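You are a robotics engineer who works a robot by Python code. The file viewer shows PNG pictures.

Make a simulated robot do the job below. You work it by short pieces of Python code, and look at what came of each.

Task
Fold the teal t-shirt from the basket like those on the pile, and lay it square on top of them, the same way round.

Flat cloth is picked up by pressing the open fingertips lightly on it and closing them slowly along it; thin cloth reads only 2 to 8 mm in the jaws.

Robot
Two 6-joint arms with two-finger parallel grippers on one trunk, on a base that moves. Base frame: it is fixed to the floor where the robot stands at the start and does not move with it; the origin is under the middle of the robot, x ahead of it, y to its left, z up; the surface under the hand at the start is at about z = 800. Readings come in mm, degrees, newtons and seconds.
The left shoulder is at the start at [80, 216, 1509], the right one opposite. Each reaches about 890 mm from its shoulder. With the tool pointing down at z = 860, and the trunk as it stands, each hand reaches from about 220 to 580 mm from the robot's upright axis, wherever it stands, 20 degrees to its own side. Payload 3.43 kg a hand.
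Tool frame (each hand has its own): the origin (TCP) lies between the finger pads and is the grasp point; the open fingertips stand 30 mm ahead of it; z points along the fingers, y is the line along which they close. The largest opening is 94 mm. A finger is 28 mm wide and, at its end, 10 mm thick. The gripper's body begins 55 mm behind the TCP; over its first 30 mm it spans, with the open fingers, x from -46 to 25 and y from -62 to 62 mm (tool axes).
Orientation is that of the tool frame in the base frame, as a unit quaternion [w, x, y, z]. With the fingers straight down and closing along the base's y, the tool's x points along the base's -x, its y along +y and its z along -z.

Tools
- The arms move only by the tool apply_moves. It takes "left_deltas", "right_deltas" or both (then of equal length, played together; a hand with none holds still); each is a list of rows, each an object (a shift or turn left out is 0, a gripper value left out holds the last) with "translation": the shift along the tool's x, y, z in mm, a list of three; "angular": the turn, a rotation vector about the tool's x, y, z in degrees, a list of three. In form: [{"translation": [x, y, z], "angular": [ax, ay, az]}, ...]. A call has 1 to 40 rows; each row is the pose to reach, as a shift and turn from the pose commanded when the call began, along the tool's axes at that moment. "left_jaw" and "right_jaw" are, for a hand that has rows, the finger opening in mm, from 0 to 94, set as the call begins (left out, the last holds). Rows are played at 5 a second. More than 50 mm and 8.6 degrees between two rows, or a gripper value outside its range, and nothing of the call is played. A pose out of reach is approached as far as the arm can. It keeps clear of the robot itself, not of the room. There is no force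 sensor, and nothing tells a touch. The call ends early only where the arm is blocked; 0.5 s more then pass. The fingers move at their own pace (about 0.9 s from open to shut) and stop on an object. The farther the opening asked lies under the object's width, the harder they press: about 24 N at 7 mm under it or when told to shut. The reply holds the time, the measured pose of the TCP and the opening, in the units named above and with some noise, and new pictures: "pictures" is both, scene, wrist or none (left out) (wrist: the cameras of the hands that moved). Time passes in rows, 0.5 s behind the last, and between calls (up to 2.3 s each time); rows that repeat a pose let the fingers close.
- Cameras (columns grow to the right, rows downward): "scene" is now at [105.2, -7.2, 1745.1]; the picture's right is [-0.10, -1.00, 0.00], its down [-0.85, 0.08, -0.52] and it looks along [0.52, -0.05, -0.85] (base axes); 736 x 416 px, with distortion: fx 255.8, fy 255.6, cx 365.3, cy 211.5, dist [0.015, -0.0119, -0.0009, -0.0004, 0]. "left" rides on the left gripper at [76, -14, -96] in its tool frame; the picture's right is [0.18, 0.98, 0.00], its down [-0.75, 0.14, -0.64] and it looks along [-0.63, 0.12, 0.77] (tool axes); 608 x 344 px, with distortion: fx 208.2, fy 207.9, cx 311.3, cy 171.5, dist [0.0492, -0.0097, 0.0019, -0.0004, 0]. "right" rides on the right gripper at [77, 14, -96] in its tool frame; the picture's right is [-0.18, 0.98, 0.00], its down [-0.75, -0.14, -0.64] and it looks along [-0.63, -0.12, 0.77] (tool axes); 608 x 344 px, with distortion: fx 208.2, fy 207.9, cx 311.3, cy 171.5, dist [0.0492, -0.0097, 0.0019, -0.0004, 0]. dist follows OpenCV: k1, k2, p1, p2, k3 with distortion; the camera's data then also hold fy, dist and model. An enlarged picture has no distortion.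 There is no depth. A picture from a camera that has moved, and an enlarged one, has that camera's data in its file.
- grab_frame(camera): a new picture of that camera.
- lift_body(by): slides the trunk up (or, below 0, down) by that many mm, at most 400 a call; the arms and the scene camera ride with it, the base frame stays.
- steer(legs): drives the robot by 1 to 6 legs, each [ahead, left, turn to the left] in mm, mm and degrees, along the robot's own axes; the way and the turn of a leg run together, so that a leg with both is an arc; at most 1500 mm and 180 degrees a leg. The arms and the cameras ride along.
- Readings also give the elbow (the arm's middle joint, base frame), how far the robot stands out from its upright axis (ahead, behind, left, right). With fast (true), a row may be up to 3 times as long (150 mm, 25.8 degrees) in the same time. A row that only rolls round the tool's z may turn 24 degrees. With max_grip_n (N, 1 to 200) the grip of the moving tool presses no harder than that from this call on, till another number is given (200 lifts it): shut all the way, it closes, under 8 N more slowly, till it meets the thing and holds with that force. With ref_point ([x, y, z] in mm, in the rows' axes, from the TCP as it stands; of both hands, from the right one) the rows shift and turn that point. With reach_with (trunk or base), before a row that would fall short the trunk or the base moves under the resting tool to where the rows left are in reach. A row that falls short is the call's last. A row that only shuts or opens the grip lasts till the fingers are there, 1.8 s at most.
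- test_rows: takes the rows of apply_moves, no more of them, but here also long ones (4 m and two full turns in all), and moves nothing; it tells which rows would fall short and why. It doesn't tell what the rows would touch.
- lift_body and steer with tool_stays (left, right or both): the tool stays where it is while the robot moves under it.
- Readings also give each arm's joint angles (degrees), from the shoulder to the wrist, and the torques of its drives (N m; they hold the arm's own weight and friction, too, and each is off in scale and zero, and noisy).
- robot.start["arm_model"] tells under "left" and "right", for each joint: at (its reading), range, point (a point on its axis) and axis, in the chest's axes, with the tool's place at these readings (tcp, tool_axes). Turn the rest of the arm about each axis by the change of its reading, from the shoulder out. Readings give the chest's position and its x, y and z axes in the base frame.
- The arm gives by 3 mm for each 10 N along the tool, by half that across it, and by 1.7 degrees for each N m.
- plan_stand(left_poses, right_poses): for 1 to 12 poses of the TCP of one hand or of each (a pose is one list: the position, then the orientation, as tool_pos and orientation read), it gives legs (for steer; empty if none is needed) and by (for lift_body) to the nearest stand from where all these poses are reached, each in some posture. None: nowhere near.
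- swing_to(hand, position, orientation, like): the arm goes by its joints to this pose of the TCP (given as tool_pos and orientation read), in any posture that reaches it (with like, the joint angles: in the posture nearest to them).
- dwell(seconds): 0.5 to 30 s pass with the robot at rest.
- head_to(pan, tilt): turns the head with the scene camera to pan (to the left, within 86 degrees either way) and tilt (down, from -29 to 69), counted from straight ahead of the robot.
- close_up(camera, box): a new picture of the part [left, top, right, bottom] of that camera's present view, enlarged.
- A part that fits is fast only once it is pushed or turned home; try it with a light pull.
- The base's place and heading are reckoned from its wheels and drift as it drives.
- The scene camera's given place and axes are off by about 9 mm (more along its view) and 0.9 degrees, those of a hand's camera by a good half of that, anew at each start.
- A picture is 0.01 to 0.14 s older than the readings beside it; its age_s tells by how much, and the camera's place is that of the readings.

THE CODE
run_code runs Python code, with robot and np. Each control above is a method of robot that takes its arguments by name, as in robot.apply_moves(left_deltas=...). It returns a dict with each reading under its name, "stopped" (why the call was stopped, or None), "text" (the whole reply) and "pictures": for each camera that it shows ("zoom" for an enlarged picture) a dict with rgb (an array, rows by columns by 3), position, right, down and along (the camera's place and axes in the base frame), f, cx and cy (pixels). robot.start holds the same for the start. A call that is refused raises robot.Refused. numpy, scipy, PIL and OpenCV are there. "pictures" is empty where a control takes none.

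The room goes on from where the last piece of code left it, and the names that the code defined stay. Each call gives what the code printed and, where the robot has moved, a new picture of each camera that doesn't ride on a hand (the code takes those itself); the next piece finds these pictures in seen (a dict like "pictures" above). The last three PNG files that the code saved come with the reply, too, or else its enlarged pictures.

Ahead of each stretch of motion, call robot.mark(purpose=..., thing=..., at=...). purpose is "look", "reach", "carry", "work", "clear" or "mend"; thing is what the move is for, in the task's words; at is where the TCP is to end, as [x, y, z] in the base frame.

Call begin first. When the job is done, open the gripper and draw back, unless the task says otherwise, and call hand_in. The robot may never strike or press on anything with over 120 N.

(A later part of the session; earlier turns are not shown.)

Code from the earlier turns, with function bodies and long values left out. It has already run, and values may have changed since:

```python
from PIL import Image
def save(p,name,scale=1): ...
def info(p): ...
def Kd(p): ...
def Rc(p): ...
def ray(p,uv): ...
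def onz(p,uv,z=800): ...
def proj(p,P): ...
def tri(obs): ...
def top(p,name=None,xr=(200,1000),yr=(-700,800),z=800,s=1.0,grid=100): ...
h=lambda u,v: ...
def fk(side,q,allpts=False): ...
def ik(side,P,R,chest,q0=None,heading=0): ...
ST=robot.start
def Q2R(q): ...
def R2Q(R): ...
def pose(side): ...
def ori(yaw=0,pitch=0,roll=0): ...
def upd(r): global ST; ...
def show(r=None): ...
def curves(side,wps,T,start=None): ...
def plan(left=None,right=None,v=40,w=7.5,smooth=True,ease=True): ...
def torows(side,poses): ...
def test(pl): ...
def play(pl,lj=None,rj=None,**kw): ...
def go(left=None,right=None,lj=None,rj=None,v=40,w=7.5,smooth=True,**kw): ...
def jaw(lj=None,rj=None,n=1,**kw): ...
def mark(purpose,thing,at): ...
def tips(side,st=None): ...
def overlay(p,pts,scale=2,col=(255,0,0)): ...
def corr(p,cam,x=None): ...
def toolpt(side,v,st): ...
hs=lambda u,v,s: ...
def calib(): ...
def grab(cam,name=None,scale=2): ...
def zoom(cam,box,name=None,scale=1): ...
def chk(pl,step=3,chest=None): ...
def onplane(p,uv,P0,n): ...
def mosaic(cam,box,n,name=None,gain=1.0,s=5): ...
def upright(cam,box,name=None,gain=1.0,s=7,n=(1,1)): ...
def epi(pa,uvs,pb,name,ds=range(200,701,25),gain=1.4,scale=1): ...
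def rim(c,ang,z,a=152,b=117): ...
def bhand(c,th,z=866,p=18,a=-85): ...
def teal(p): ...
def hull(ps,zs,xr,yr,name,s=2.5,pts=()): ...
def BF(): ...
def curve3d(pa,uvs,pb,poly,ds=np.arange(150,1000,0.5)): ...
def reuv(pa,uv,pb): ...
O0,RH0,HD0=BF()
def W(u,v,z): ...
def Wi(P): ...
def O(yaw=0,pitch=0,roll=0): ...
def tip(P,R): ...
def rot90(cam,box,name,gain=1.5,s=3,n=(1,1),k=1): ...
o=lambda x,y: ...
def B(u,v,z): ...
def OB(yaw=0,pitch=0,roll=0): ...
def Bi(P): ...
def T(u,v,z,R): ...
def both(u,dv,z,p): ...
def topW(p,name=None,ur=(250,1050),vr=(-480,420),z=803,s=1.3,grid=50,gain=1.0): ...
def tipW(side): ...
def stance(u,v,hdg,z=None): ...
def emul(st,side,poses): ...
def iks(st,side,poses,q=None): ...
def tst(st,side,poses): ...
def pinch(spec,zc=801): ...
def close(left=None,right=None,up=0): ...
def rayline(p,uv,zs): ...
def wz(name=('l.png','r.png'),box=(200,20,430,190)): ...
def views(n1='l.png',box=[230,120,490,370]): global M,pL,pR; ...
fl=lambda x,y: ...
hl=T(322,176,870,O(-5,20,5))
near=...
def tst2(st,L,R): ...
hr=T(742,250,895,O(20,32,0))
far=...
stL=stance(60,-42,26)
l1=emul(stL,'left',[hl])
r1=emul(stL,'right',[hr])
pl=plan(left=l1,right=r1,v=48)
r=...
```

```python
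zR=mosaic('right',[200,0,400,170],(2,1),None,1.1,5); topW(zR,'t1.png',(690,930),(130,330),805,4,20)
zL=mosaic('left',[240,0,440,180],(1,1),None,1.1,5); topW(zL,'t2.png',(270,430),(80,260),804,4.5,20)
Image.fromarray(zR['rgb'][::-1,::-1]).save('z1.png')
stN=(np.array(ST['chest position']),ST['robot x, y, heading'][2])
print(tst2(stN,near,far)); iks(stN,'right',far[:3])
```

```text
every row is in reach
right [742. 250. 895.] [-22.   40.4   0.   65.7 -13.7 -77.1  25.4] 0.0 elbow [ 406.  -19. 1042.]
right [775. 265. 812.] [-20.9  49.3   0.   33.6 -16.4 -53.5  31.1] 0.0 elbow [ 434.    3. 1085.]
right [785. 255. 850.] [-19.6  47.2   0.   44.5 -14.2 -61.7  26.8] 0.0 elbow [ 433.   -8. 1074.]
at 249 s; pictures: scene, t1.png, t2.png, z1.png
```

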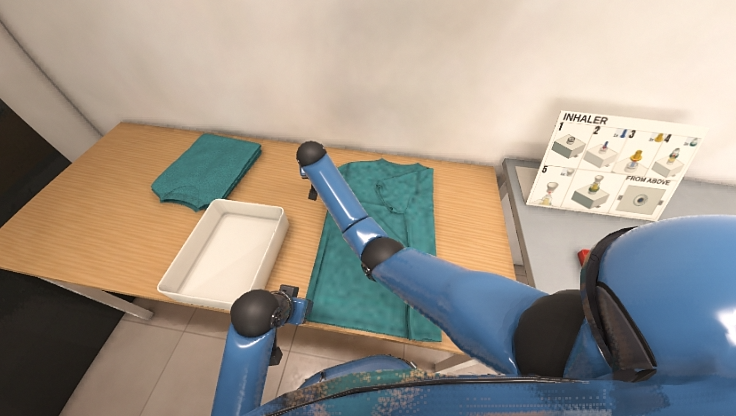

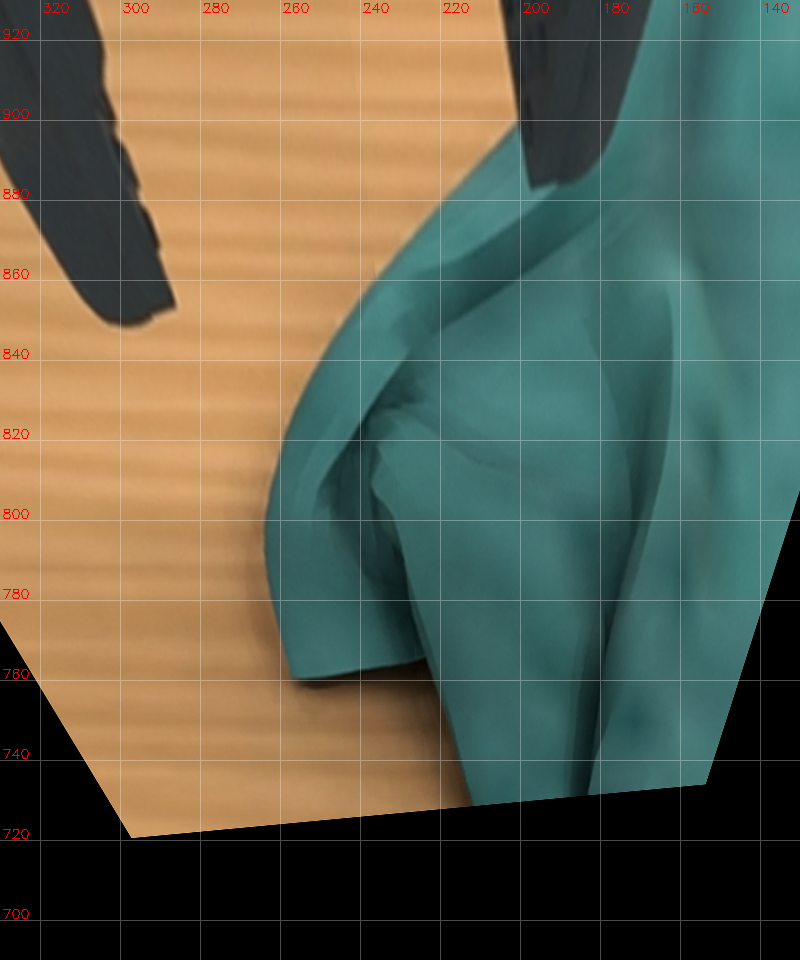

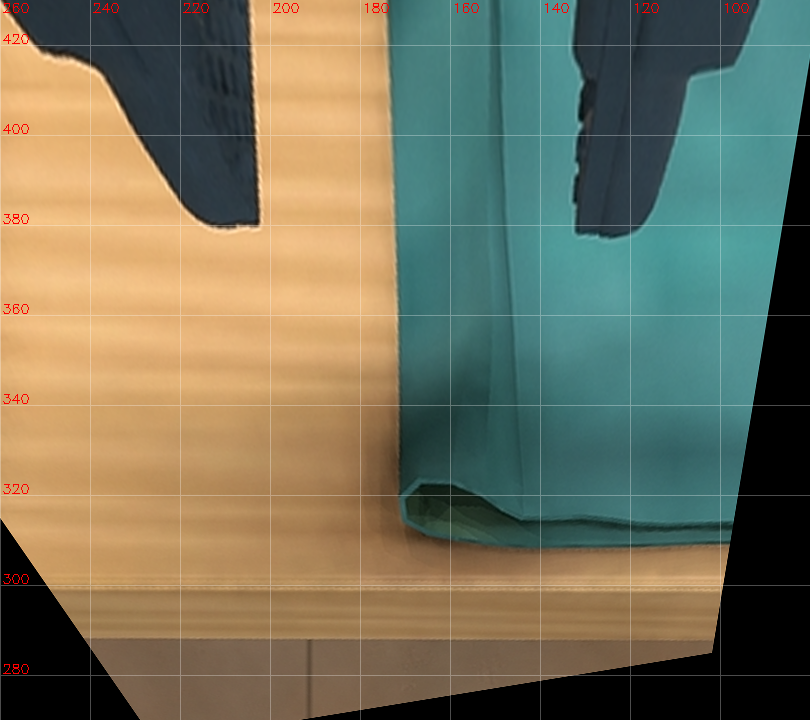

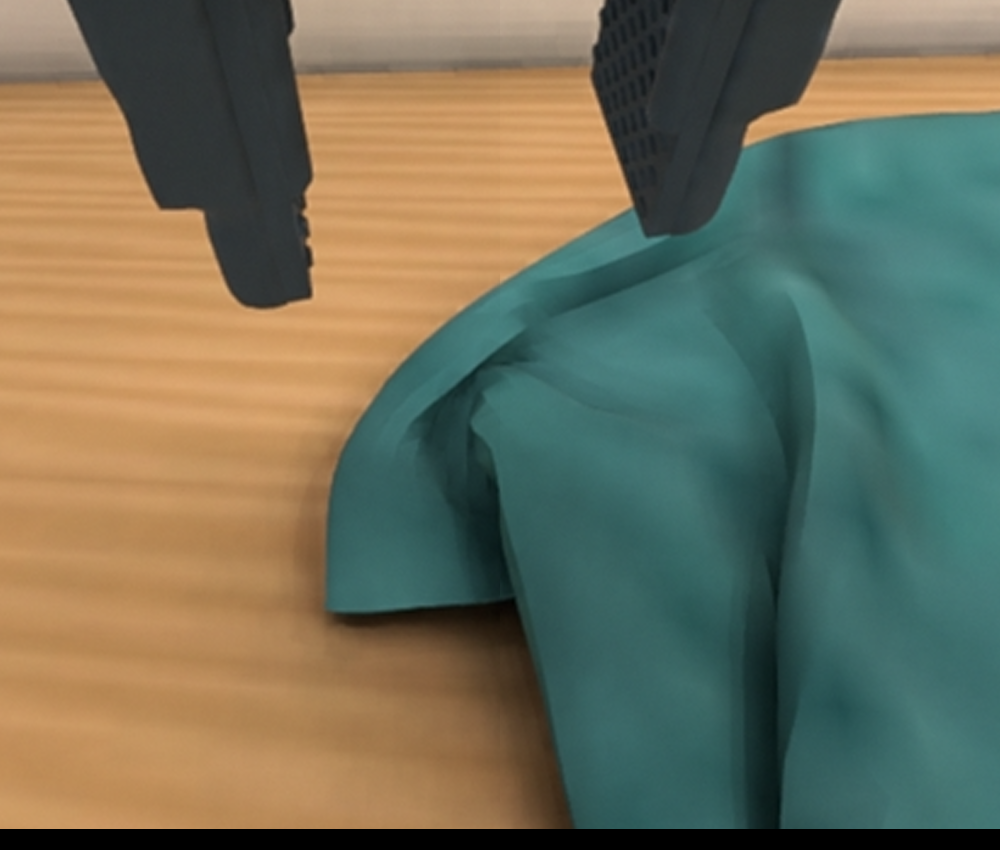

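```python
RRf=O(16,34,0); RLn=O(-2,14,0)
near=[T(325,171,807.5,RLn),T(312,157,811,RLn),T(313,135,855,O(-14,17,10)),T(314,95,880,O(-26,19,22)),T(315,55,885,O(-38,20,34)),T(316,15,866,O(-48,19,42)),T(317,-8,842,O(-52,17,46)),T(317,-20,816,O(-55,15,48)),T(325,-10,870,O(-60,19,48))]
far=[T(771,263,812,RRf),T(778,262,835,RRf),T(803,228,915,O(16,33,0)),T(822,150,985,O(14,32,0)),T(828,70,1000,O(10,31,0)),T(830,-20,965,O(7,29,4)),T(830,-75,895,O(5,27,10)),T(830,-115,826,O(4,25,15)),T(830,-115,890,O(4,26,15))]
print(tst2(stN,near,far)); iks(stN,'left',near); iks(stN,'right',far)
```

```text
every row is in reach
left [325. 171. 808.] [ -27.4  -19.1    0.   133.4   -0.4 -100.3    1.5] 0.0 elbow [-36. 192. 939.]
left [312. 157. 811.] [ -31.5  -21.     0.   135.3   -1.4 -100.4    5.3] 0.0 elbow [-46. 200. 942.]
left [313. 135. 855.] [ -33.9  -19.4    0.   142.1    1.2 -105.8    6.6] 0.0 elbow [-36. 202. 939.]
left [314.  95. 880.] [ -40.3  -16.4    0.   144.5    3.3 -109.3   14.1] 0.0 elbow [-16. 206. 935.]
left [315.  55. 885.] [ -45.8  -13.5    0.   143.     5.8 -110.1   20.9] 0.0 elbow [  3. 205. 932.]
left [316.  15. 866.] [ -51.7  -10.9    0.   137.1    6.8 -108.2   25.1] 0.0 elbow [ 19. 203. 930.]
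left [317.  -8. 842.] [ -55.6   -9.2    0.   131.2    6.  -105.9   28.3] 0.0 elbow [ 30. 199. 930.]
left [317. -20. 816.] [ -57.6   -8.4    0.   125.9    5.5 -103.4   28.8] 0.0 elbow [ 34. 197. 929.]
left [325. -10. 870.] [ -52.5   -6.2    0.   133.5   10.4 -110.6   21.8] 0.0 elbow [ 46. 188. 929.]
right [771. 263. 812.] [-22.   48.2   0.   35.2 -19.8 -54.8  37.1] 0.0 elbow [ 427.    3. 1080.]
right [778. 262. 835.] [-21.4  48.1   0.   39.6 -18.6 -58.7  34.8] 0.0 elbow [4.290e+02 1.000e+00 1.079e+03]
right [803. 228. 915.] [-17.3  47.2   0.   56.2 -14.  -73.5  25.5] 0.0 elbow [ 441.  -17. 1074.]
right [822. 150. 985.] [-10.5  45.4   0.   73.1 -10.6 -88.2  17.8] 0.0 elbow [ 456.  -48. 1065.]
right [ 828.   70. 1000.] [ -4.   41.9   0.   83.3  -9.1 -95.4  14.5] 0.0 elbow [ 460.  -82. 1049.]
right [830. -20. 965.] [  4.5  35.8   0.   88.7  -6.  -96.    6.2] 0.0 elbow [ 450. -127. 1021.]
right [830. -75. 895.] [ 10.   30.3   0.   85.5  -4.  -89.1  -2.1] 0.0 elbow [ 430. -156.  999.]
right [ 830. -115.  826.] [ 14.3  27.6   0.   78.   -2.4 -80.7  -9.6] 0.0 elbow [ 419. -174.  989.]
right [ 830. -115.  890.] [ 14.2  29.5   0.   86.3  -2.4 -89.9 -10. ] 0.0 elbow [ 429. -172.  996.]
at 249 s; pictures: scene
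```

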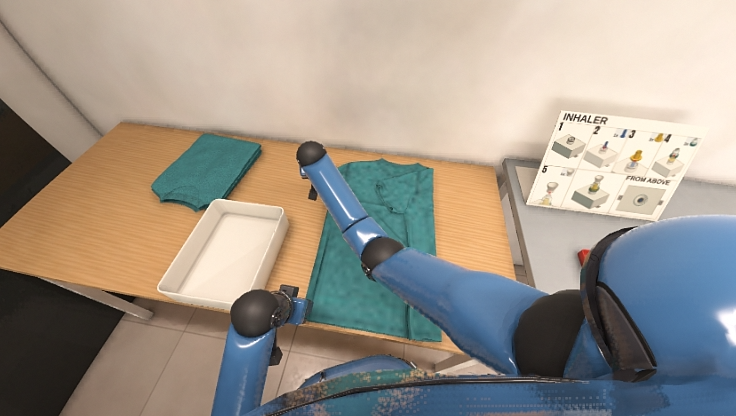

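```python
L=[T(326,170,835,RLn),T(325,171,807.5,RLn)]
R_=[T(767,261,840,RRf),T(771,263,811.5,RRf)]
pl=plan(left=L,right=R_,v=[32,13]); r=test(pl)
if 'every row' in r['text']:
    mark('reach','teal t-shirt: left sleeve tip and left hem corner',R_[-1][0])
    r=play(pl)
    show(); print(tipW('left'),tipW('right'))
    wz()
```

```text
6 rows: every row is in reach
left [323.8, -297.2, 836.7] open 43.6 q [-26.8, -19.5, 0.0, 133.6, -0.1, -99.9, 1.1] tq [-0.5, 1.8, -0.86, 7.37, 0.02, 0.24, -0.08] elb [-32.2, -302.8, 939.1]
right [753.4, -181.4, 837.7] open 43.9 q [-22.1, 48.5, 0.0, 34.7, -19.7, -54.5, 37.2] tq [-0.07, 14.07, -0.41, 6.72, -0.41, 0.61, 0.05] elb [443.9, -460.5, 1085.6]
t 250.8 chest [82.8, -530.1, 1292.2] base [82.9, -531.7, 27.7] head [-15.0, 53.9]
[324.6 171.7 807.6] [769.8 263.1 812.8]
at 251 s; pictures: scene, l.png, r.png
```

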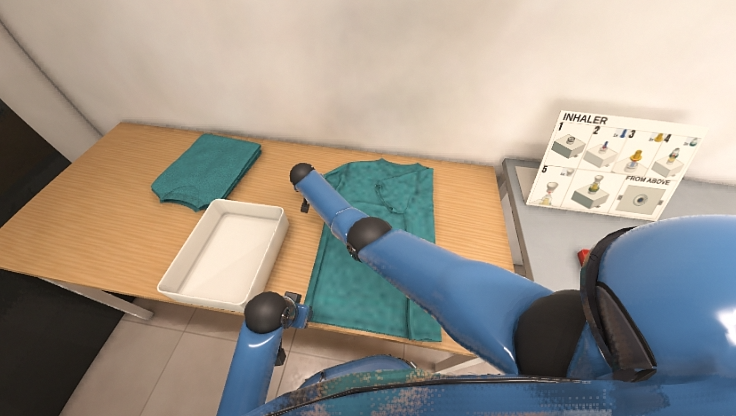

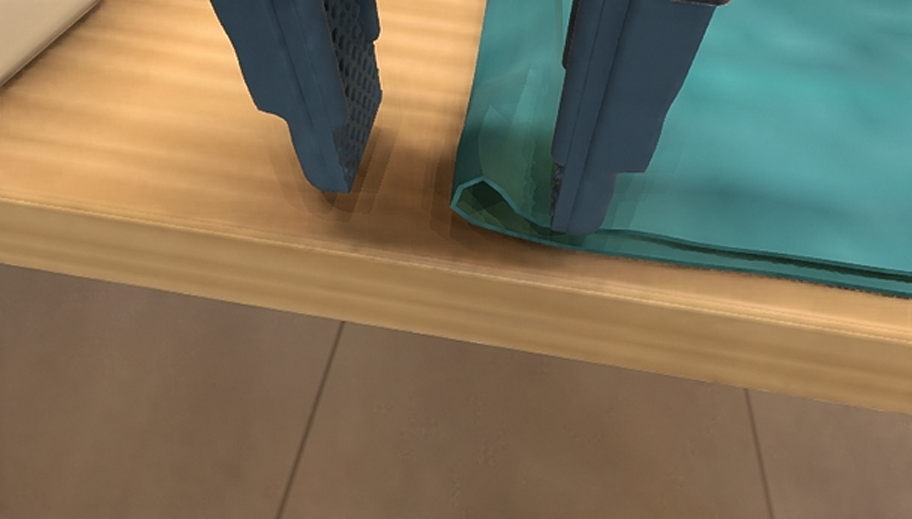

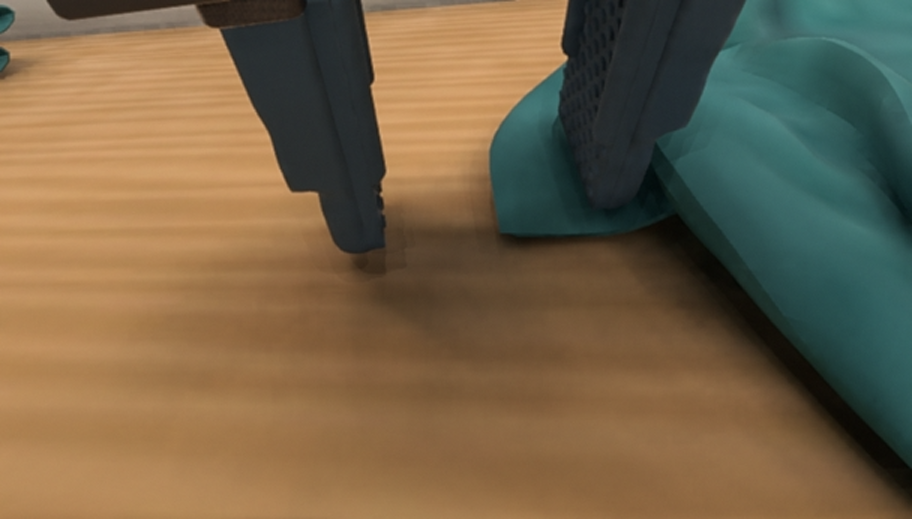

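```python
def close2(**kw):
    rows={}
    for s,(sh,up) in kw.items():
        P,R=pose(s); rows[s]=[(P+R[:,1]*sh*f+[0,0,up],R) for f in(.35,.8,1,1,1)]
    return play(rows,lj=0,rj=0)
r=close2(left=(-14,0),right=(-7,-2))
show(); print(tipW('left'),tipW('right'))
wz()
```

```text
left [323.7, -311.3, 837.0] open 2.3 q [-30.4, -19.5, 0.0, 133.5, -1.0, -99.8, 4.5] tq [-0.32, 1.49, -0.87, 6.98, 0.05, 0.25, -0.11] elb [-31.3, -297.3, 939.2]
right [755.5, -188.0, 835.9] open 0.0 q [-21.6, 47.1, 0.0, 37.0, -19.2, -55.1, 36.2] tq [-0.55, 13.29, -0.23, 7.0, -0.19, 0.45, -0.02] elb [444.6, -464.2, 1074.6]
t 252.5 chest [82.8, -530.1, 1292.2] base [82.9, -531.7, 27.6] head [-15.0, 53.9]
[323.6 157.7 807.9] [771.5 256.4 811. ]
at 253 s; pictures: scene, l.png, r.png
```

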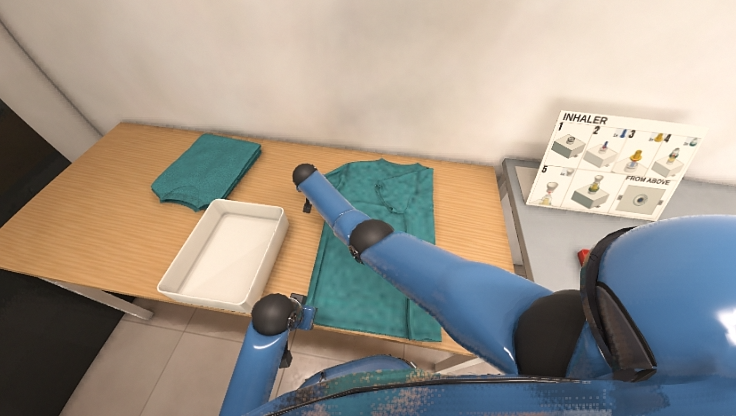

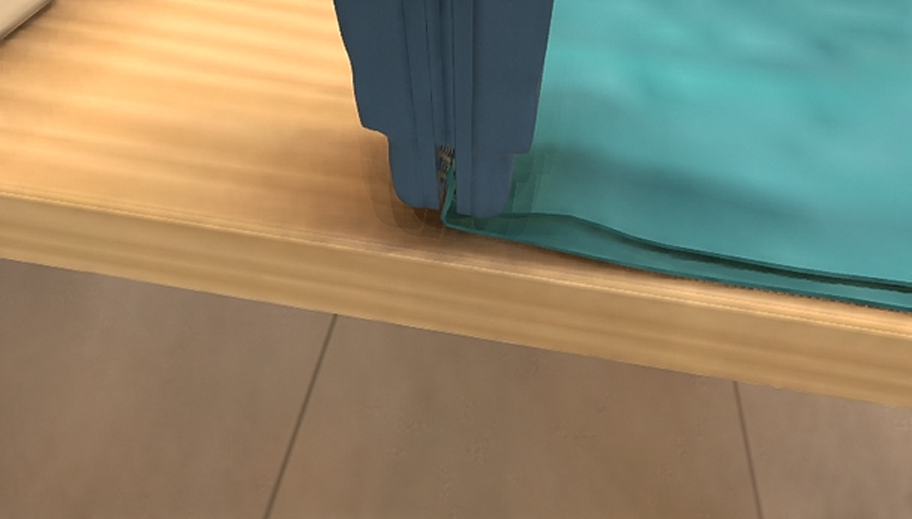

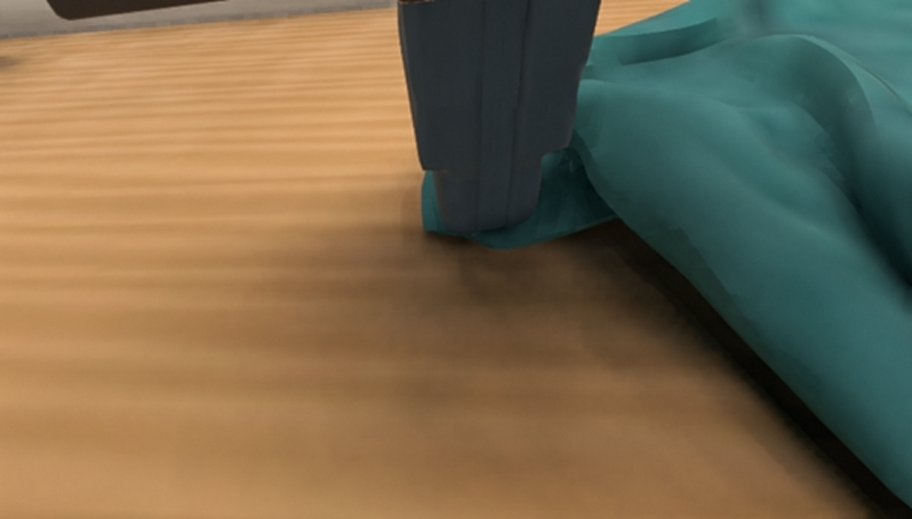

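```python
for ro in (-6,6): print(ro,O(16,33,ro)[:,1].round(3))
ro=6 if O(16,33,6)[2,1]<0 else -6
RRf=O(16,33,ro)
mark('mend','teal t-shirt: left sleeve tip',T(778,268,809,RRf)[0])
r=play({'right':[T(772,257,818,O(16,34,0)),T(774,262,822,RRf),T(776,267,822,RRf),T(776,267,822,RRf)]},rj=44)
show(); print(tipW('right'))
zR=mosaic('right',[220,30,420,170],(1,1),None,1.1,5); topW(zR,'t1.png',(720,860),(190,320),804,6,10)
Image.fromarray(zR['rgb'][::-1,::-1]).save('z1.png')
```

```text
-6 [-0.256  0.965  0.057]
6 [-0.421  0.905 -0.057]
left [323.7, -311.2, 837.0] open 2.3 q [-30.5, -19.5, 0.0, 133.5, -1.0, -99.9, 4.5] tq [-0.26, 2.27, -0.88, 6.87, 0.05, 0.16, -0.12] elb [-31.3, -297.3, 939.2]
right [760.3, -175.5, 846.3] open 44.1 q [-21.9, 52.3, 0.0, 29.4, -19.5, -53.8, 31.3] tq [-0.22, 14.46, -0.12, 6.95, -0.3, 0.53, 0.05] elb [454.6, -449.0, 1101.5]
t 253.6 chest [83.0, -529.8, 1292.2] base [82.9, -531.7, 27.7] head [-15.0, 53.9]
[776.7 268.4 821.1]
at 254 s; pictures: scene, t1.png, z1.png
```

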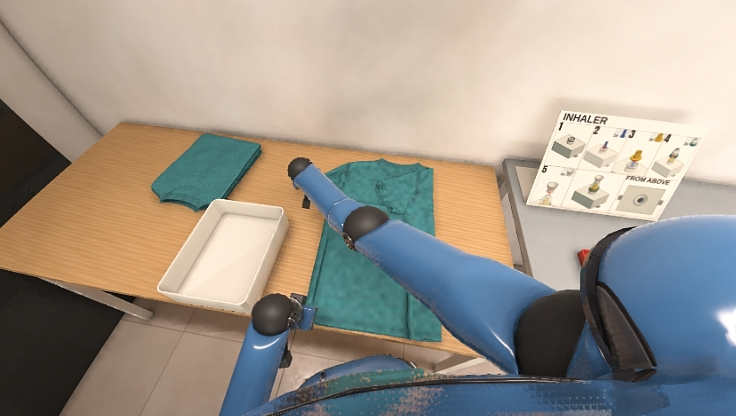

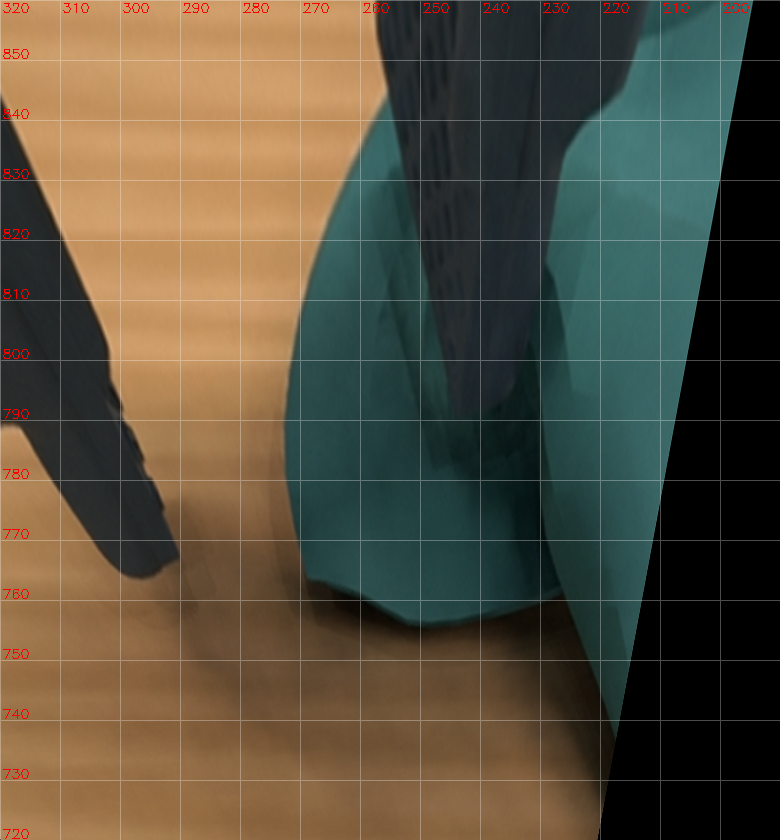

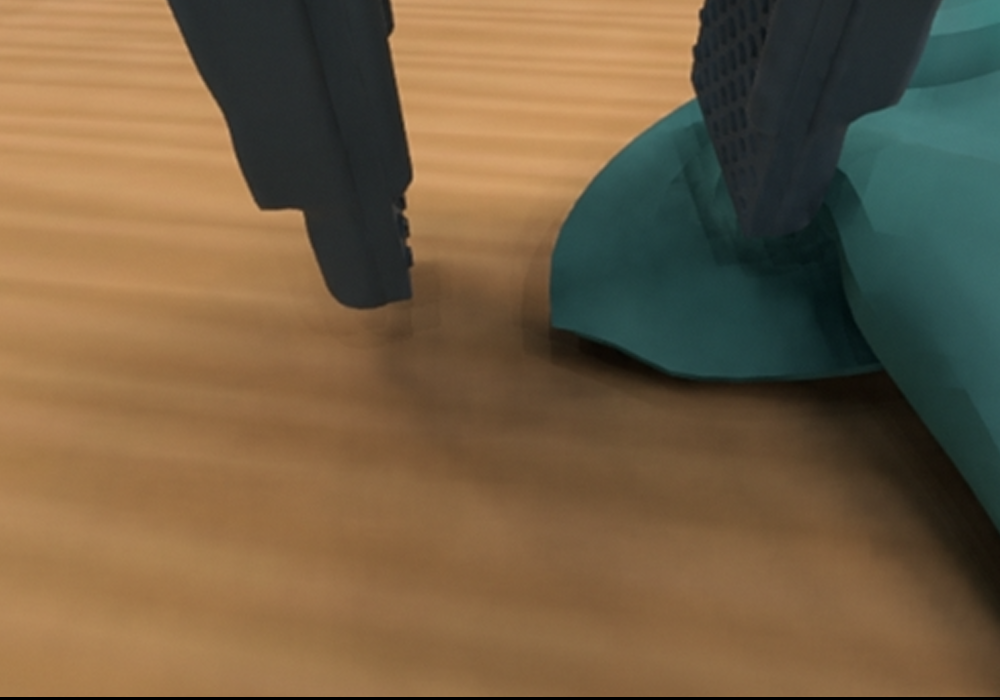

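```python
RRf=O(16,35,5)
rows={'right':[T(778,266,815,RRf),T(779,265.5,810,RRf),T(779,265.5,808.5,RRf)]}
r=test(rows); chk(rows,1)
if 'every row' in r['text']:
    r=play(rows)
    show(); print(tipW('right'))
    wz((None,'r.png'),(250,70,390,170))
```

```text
3 rows: every row is in reach
right 0 [ 761. -178.  840.] [-21.9  50.3   0.   31.4 -21.  -52.4  33.2] 0.0 [ 450. -453. 1090.]
right 1 [ 762. -178.  835.] [-21.8  51.2   0.   28.7 -21.5 -50.7  33.9] 0.0 [ 452. -451. 1094.]
right 2 [ 762. -178.  833.] [-21.8  51.5   0.   28.  -21.6 -50.2  34.2] 0.0 [ 453. -451. 1096.]
left [323.3, -311.4, 837.0] open 2.3 q [-30.5, -19.5, 0.0, 133.5, -1.0, -99.8, 4.5] tq [-0.29, 1.88, -0.98, 6.91, 0.06, 0.14, -0.11] elb [-31.3, -297.3, 939.2]
right [761.6, -179.1, 834.2] open 43.9 q [-21.9, 51.4, 0.0, 27.9, -21.7, -50.0, 33.9] tq [-1.37, 12.99, -0.14, 6.4, -0.17, 0.48, -0.01] elb [455.5, -448.0, 1097.0]
t 254.6 chest [82.7, -530.1, 1293.2] base [82.8, -531.7, 27.7] head [-15.0, 53.9]
[778.6 264.9 809.7]
at 255 s; pictures: scene, r.png
```

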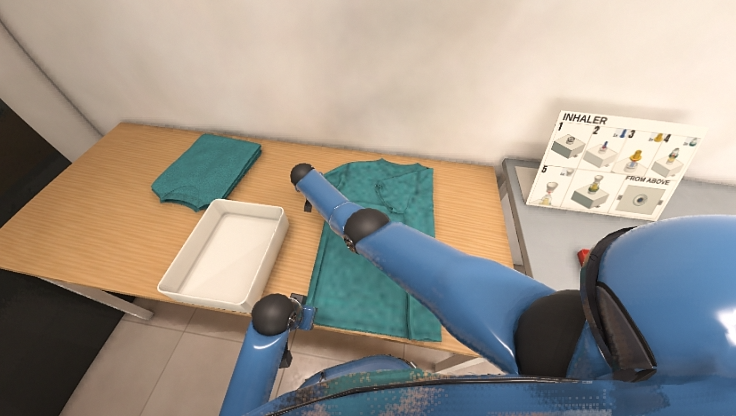

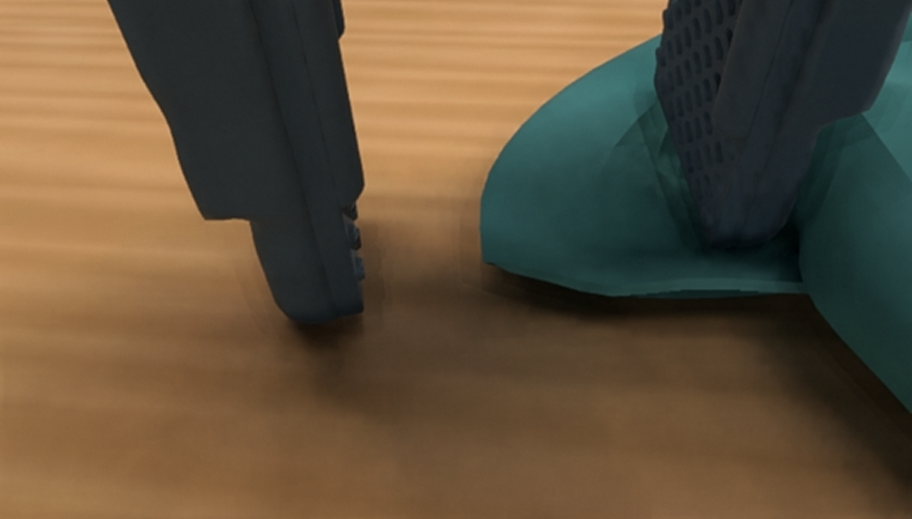

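```python
P,R=pose('right')
r=play({'right':[(P+R[:,1]*-6*f+[0,0,-2.0],R) for f in(.35,.8,1,1,1)]},rj=0)
show(); print(tipW('right'))
wz((None,'r.png'),(250,70,390,170))
```

```text
left [322.5, -312.1, 837.4] open 2.3 q [-30.5, -19.5, 0.0, 133.5, -1.0, -99.8, 4.5] tq [-0.39, 2.05, -0.88, 6.89, 0.01, 0.21, -0.09] elb [-31.3, -297.3, 939.2]
right [765.9, -184.2, 833.6] open 2.7 q [-21.4, 50.3, 0.0, 30.0, -21.5, -50.6, 33.5] tq [0.69, 12.54, -0.01, 5.14, -0.1, 0.12, -0.03] elb [450.9, -456.6, 1092.6]
t 255.7 chest [82.4, -530.1, 1293.2] base [82.9, -531.7, 27.7] head [-15.0, 53.9]
[782.7 259.5 809.1]
at 256 s; pictures: scene, r.png
```

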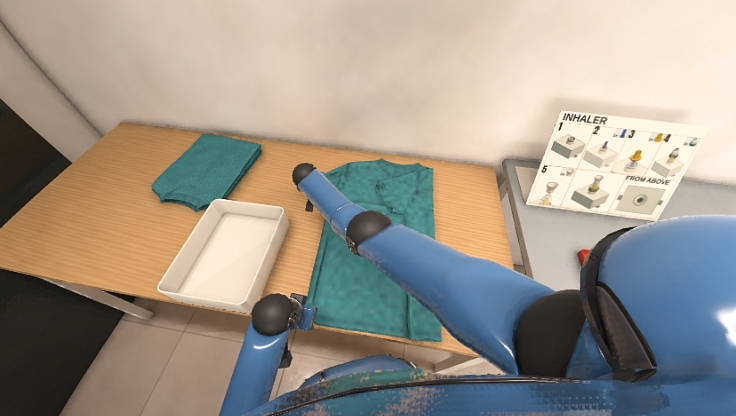

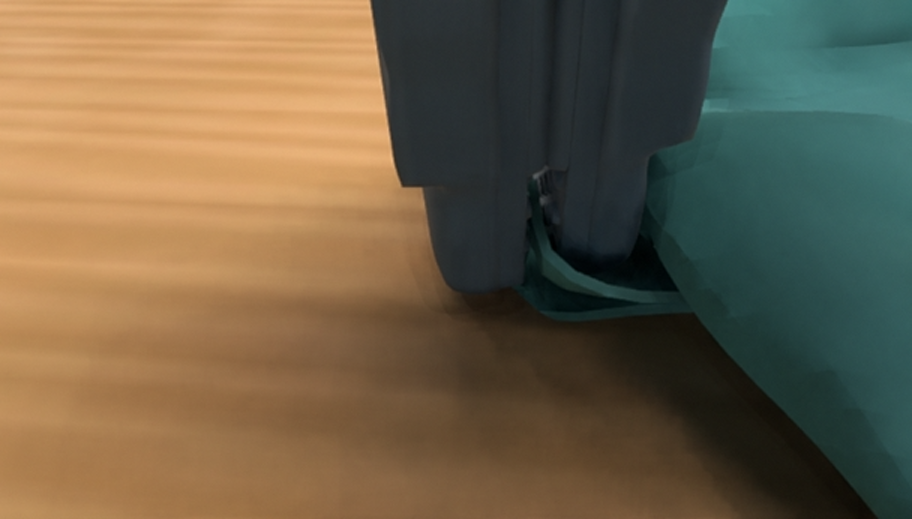

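```python
L=[T(311,158,812,RLn),T(312,138,852,O(-14,17,10)),T(313,105,876,O(-24,19,20)),T(314,72,884,O(-34,20,30))]
R_=[T(786,260,835,RRf),T(805,230,915,O(16,33,3)),T(821,165,978,O(14,32,0)),T(827,100,996,O(11,31,0))]
pl=plan(left=L,right=R_,v=[14,34,34,34]); r=test(pl)
if 'every row' in r['text']:
    mark('work','teal t-shirt: fold left side to the back',R_[-1][0])
    r=play(pl)
    show(); print(tipW('left'),tipW('right'))
    views(box=[240,120,500,370])
```

```text
11 rows: every row is in reach
left [319.8, -391.0, 909.9] open 2.3 q [-43.1, -15.1, 0.0, 143.8, 5.0, -109.4, 18.1] tq [0.06, 2.49, -0.82, 6.52, 0.22, 0.43, -0.14] elb [-3.5, -285.7, 934.3]
right [821.6, -337.7, 1019.6] open 2.7 q [-6.9, 43.8, 0.0, 78.5, -10.0, -93.2, 16.2] tq [-0.02, 13.1, 0.29, 6.93, -0.26, 0.58, 0.02] elb [482.2, -528.9, 1056.9]
t 258.5 chest [82.4, -529.2, 1293.6] base [82.9, -531.7, 27.7] head [-15.0, 53.9]
[315.3  73.2 881.7] [826.1 100.7 993.8]
at 259 s; pictures: scene, l.png, t1.png
```

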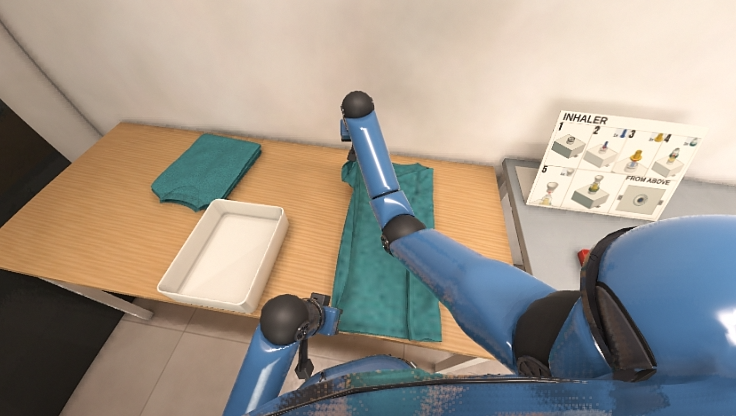

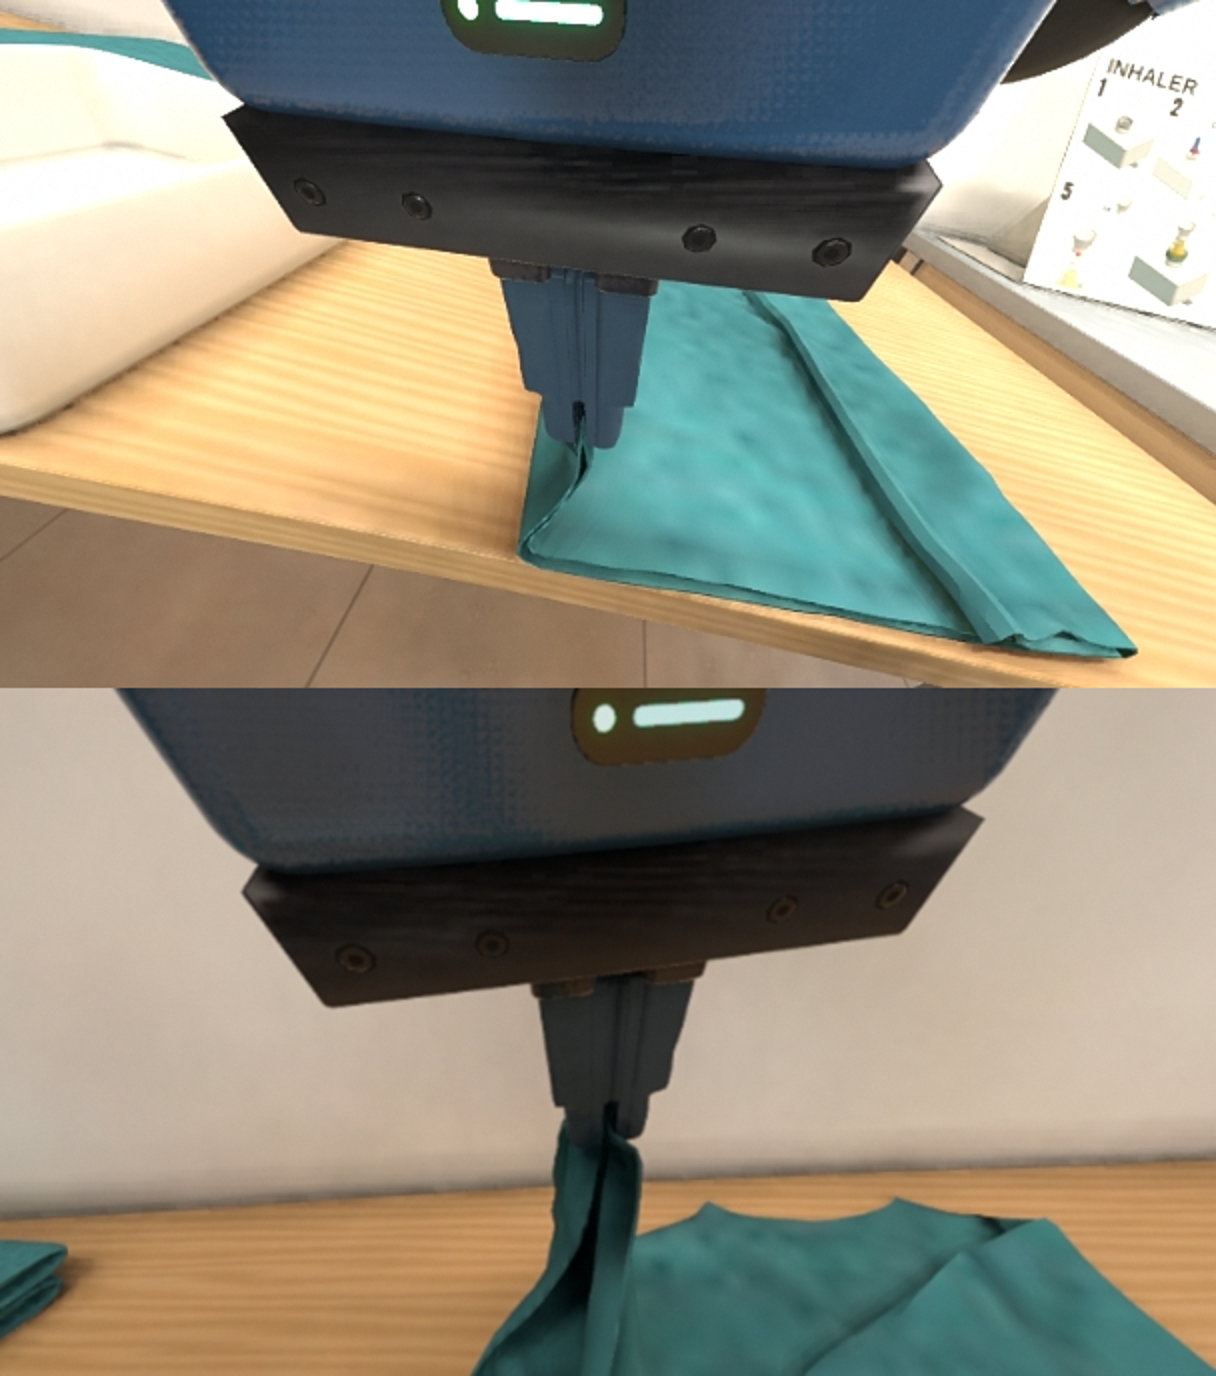

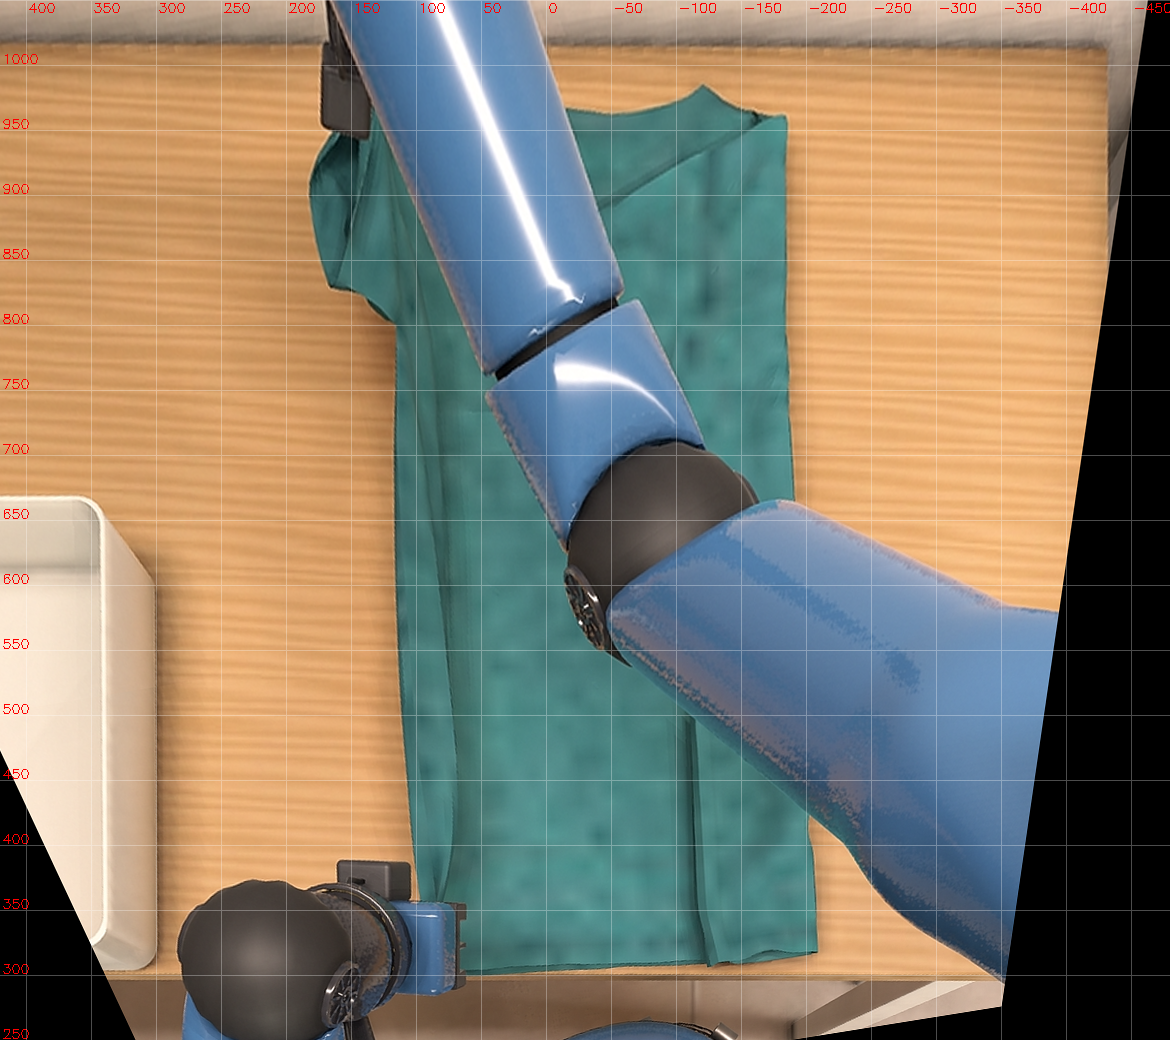

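```python
L=[T(315,45,880,O(-40,20,36)),T(316,18,864,O(-47,19,42)),T(317,-2,843,O(-52,17,46)),T(317,-10,826,O(-55,15,48))]
R_=[T(828,30,988,O(9,30,2)),T(830,-30,952,O(7,29,6)),T(831,-70,896,O(5,27,12)),T(832,-90,842,O(4,25,16))]
pl=plan(left=L,right=R_,v=34); r=test(pl)
if 'every row' in r['text']:
    mark('work','teal t-shirt: fold left side to the back',R_[-1][0])
    r=play(pl)
    show(); print(tipW('left'),tipW('right'))
    views(box=[240,120,500,370])
```

```text
9 rows: every row is in reach
left [331.7, -473.5, 856.3] open 2.3 q [-55.7, -8.5, 0.0, 128.1, 6.1, -105.6, 27.4] tq [-0.03, 4.97, -0.89, 7.21, 0.26, 0.23, -0.11] elb [37.8, -293.3, 930.2]
right [844.0, -525.2, 870.4] open 2.7 q [11.4, 29.5, 0.0, 77.8, -3.5, -82.6, -7.9] tq [-0.78, 11.24, 0.09, 7.59, -0.15, 0.37, 0.02] elb [457.9, -628.2, 997.7]
t 261.4 chest [82.4, -529.6, 1293.6] base [82.9, -531.7, 27.7] head [-15.0, 53.9]
[317.5 -10.7 827.3] [833.3 -89.9 843.2]
at 262 s; pictures: scene, l.png, t1.png
```

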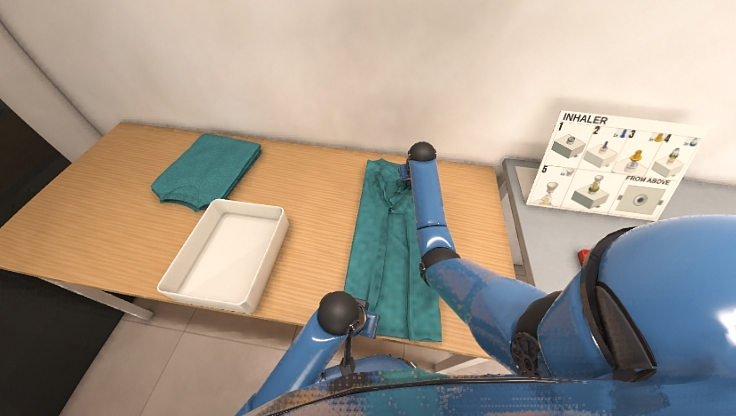

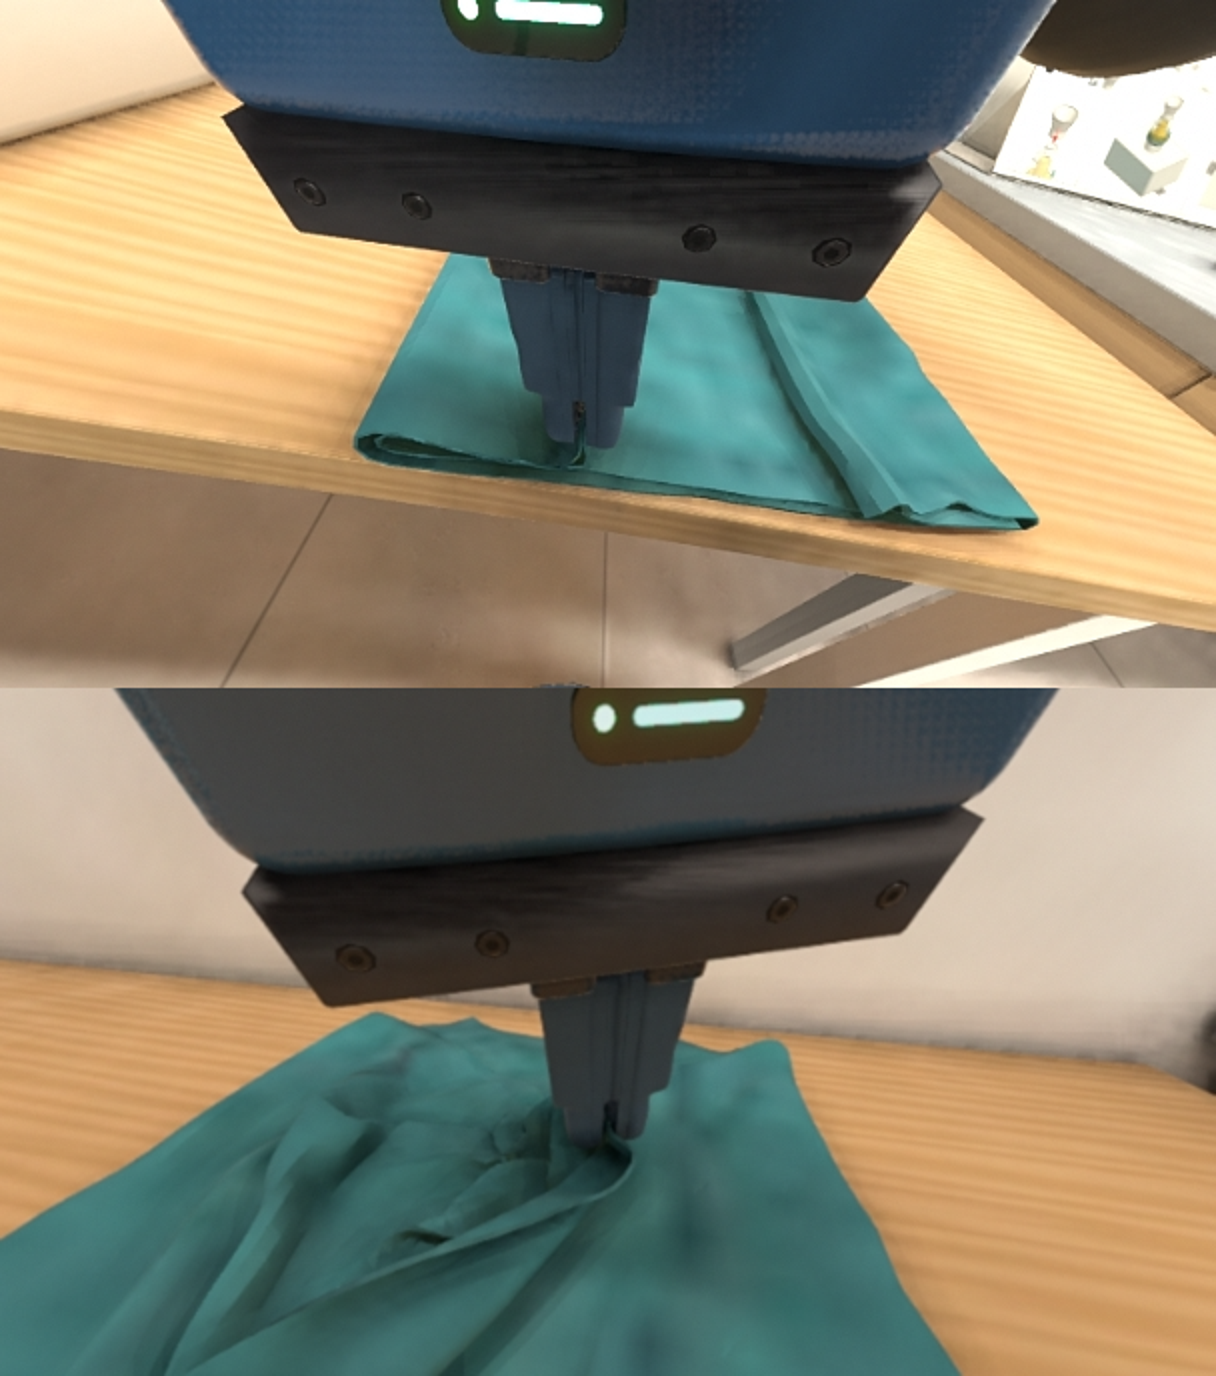

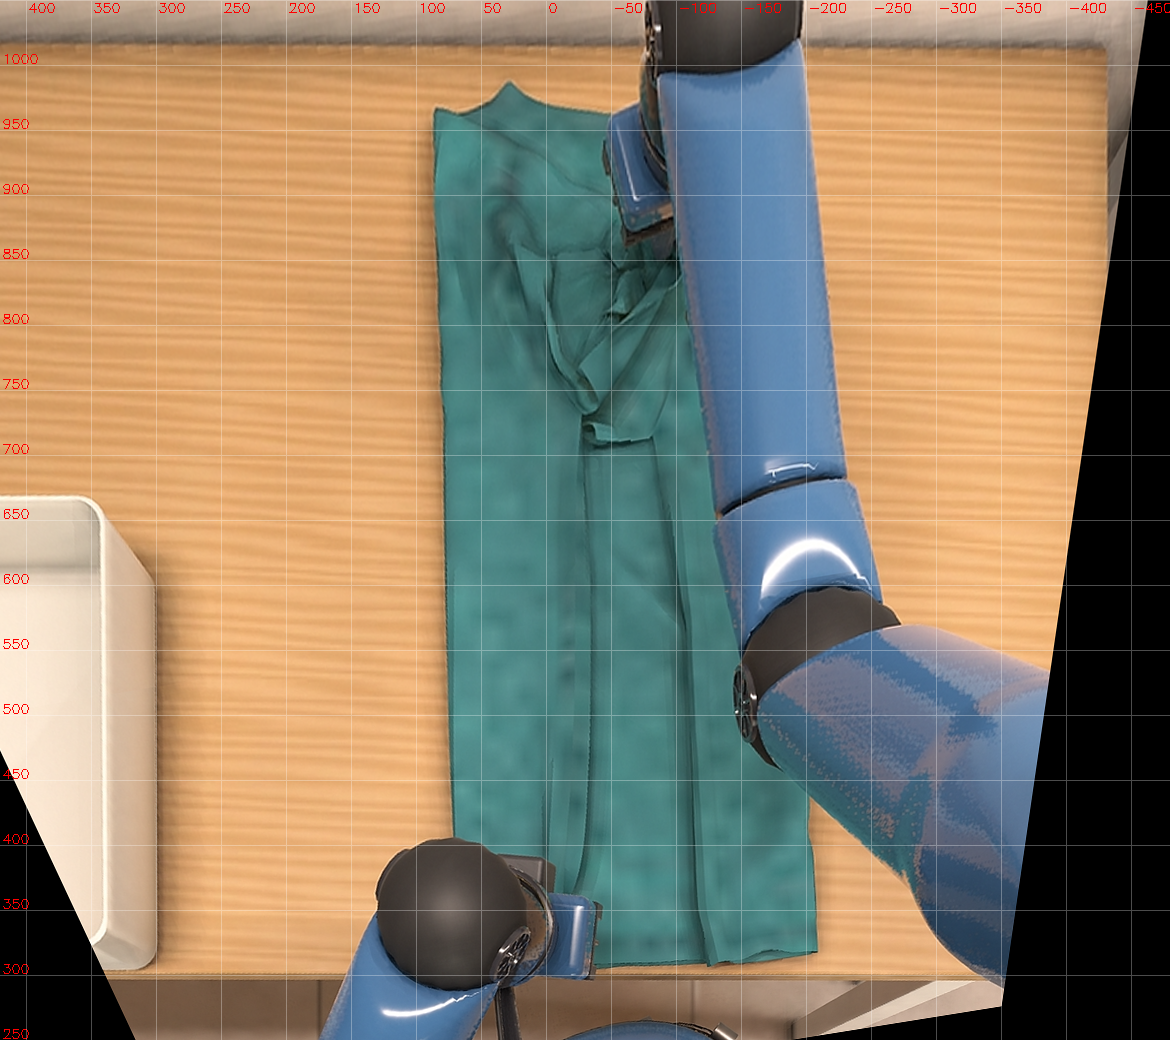

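```python
zR=mosaic('right',[240,0,560,190],(2,1),None,1.2,4); Image.fromarray(zR['rgb'][::-1,::-1]).save('z1.png')
zS=mosaic('scene',[358,150,428,225],(1,1),'z2.png',1.3,13)
zL=mosaic('left',[180,100,380,200],(1,1),None,1.0,5); topW(zL,'t2.png',(260,420),(-230,100),804,3.5,20)
```

```text
at 262 s; pictures: z1.png, z2.png, t2.png
```

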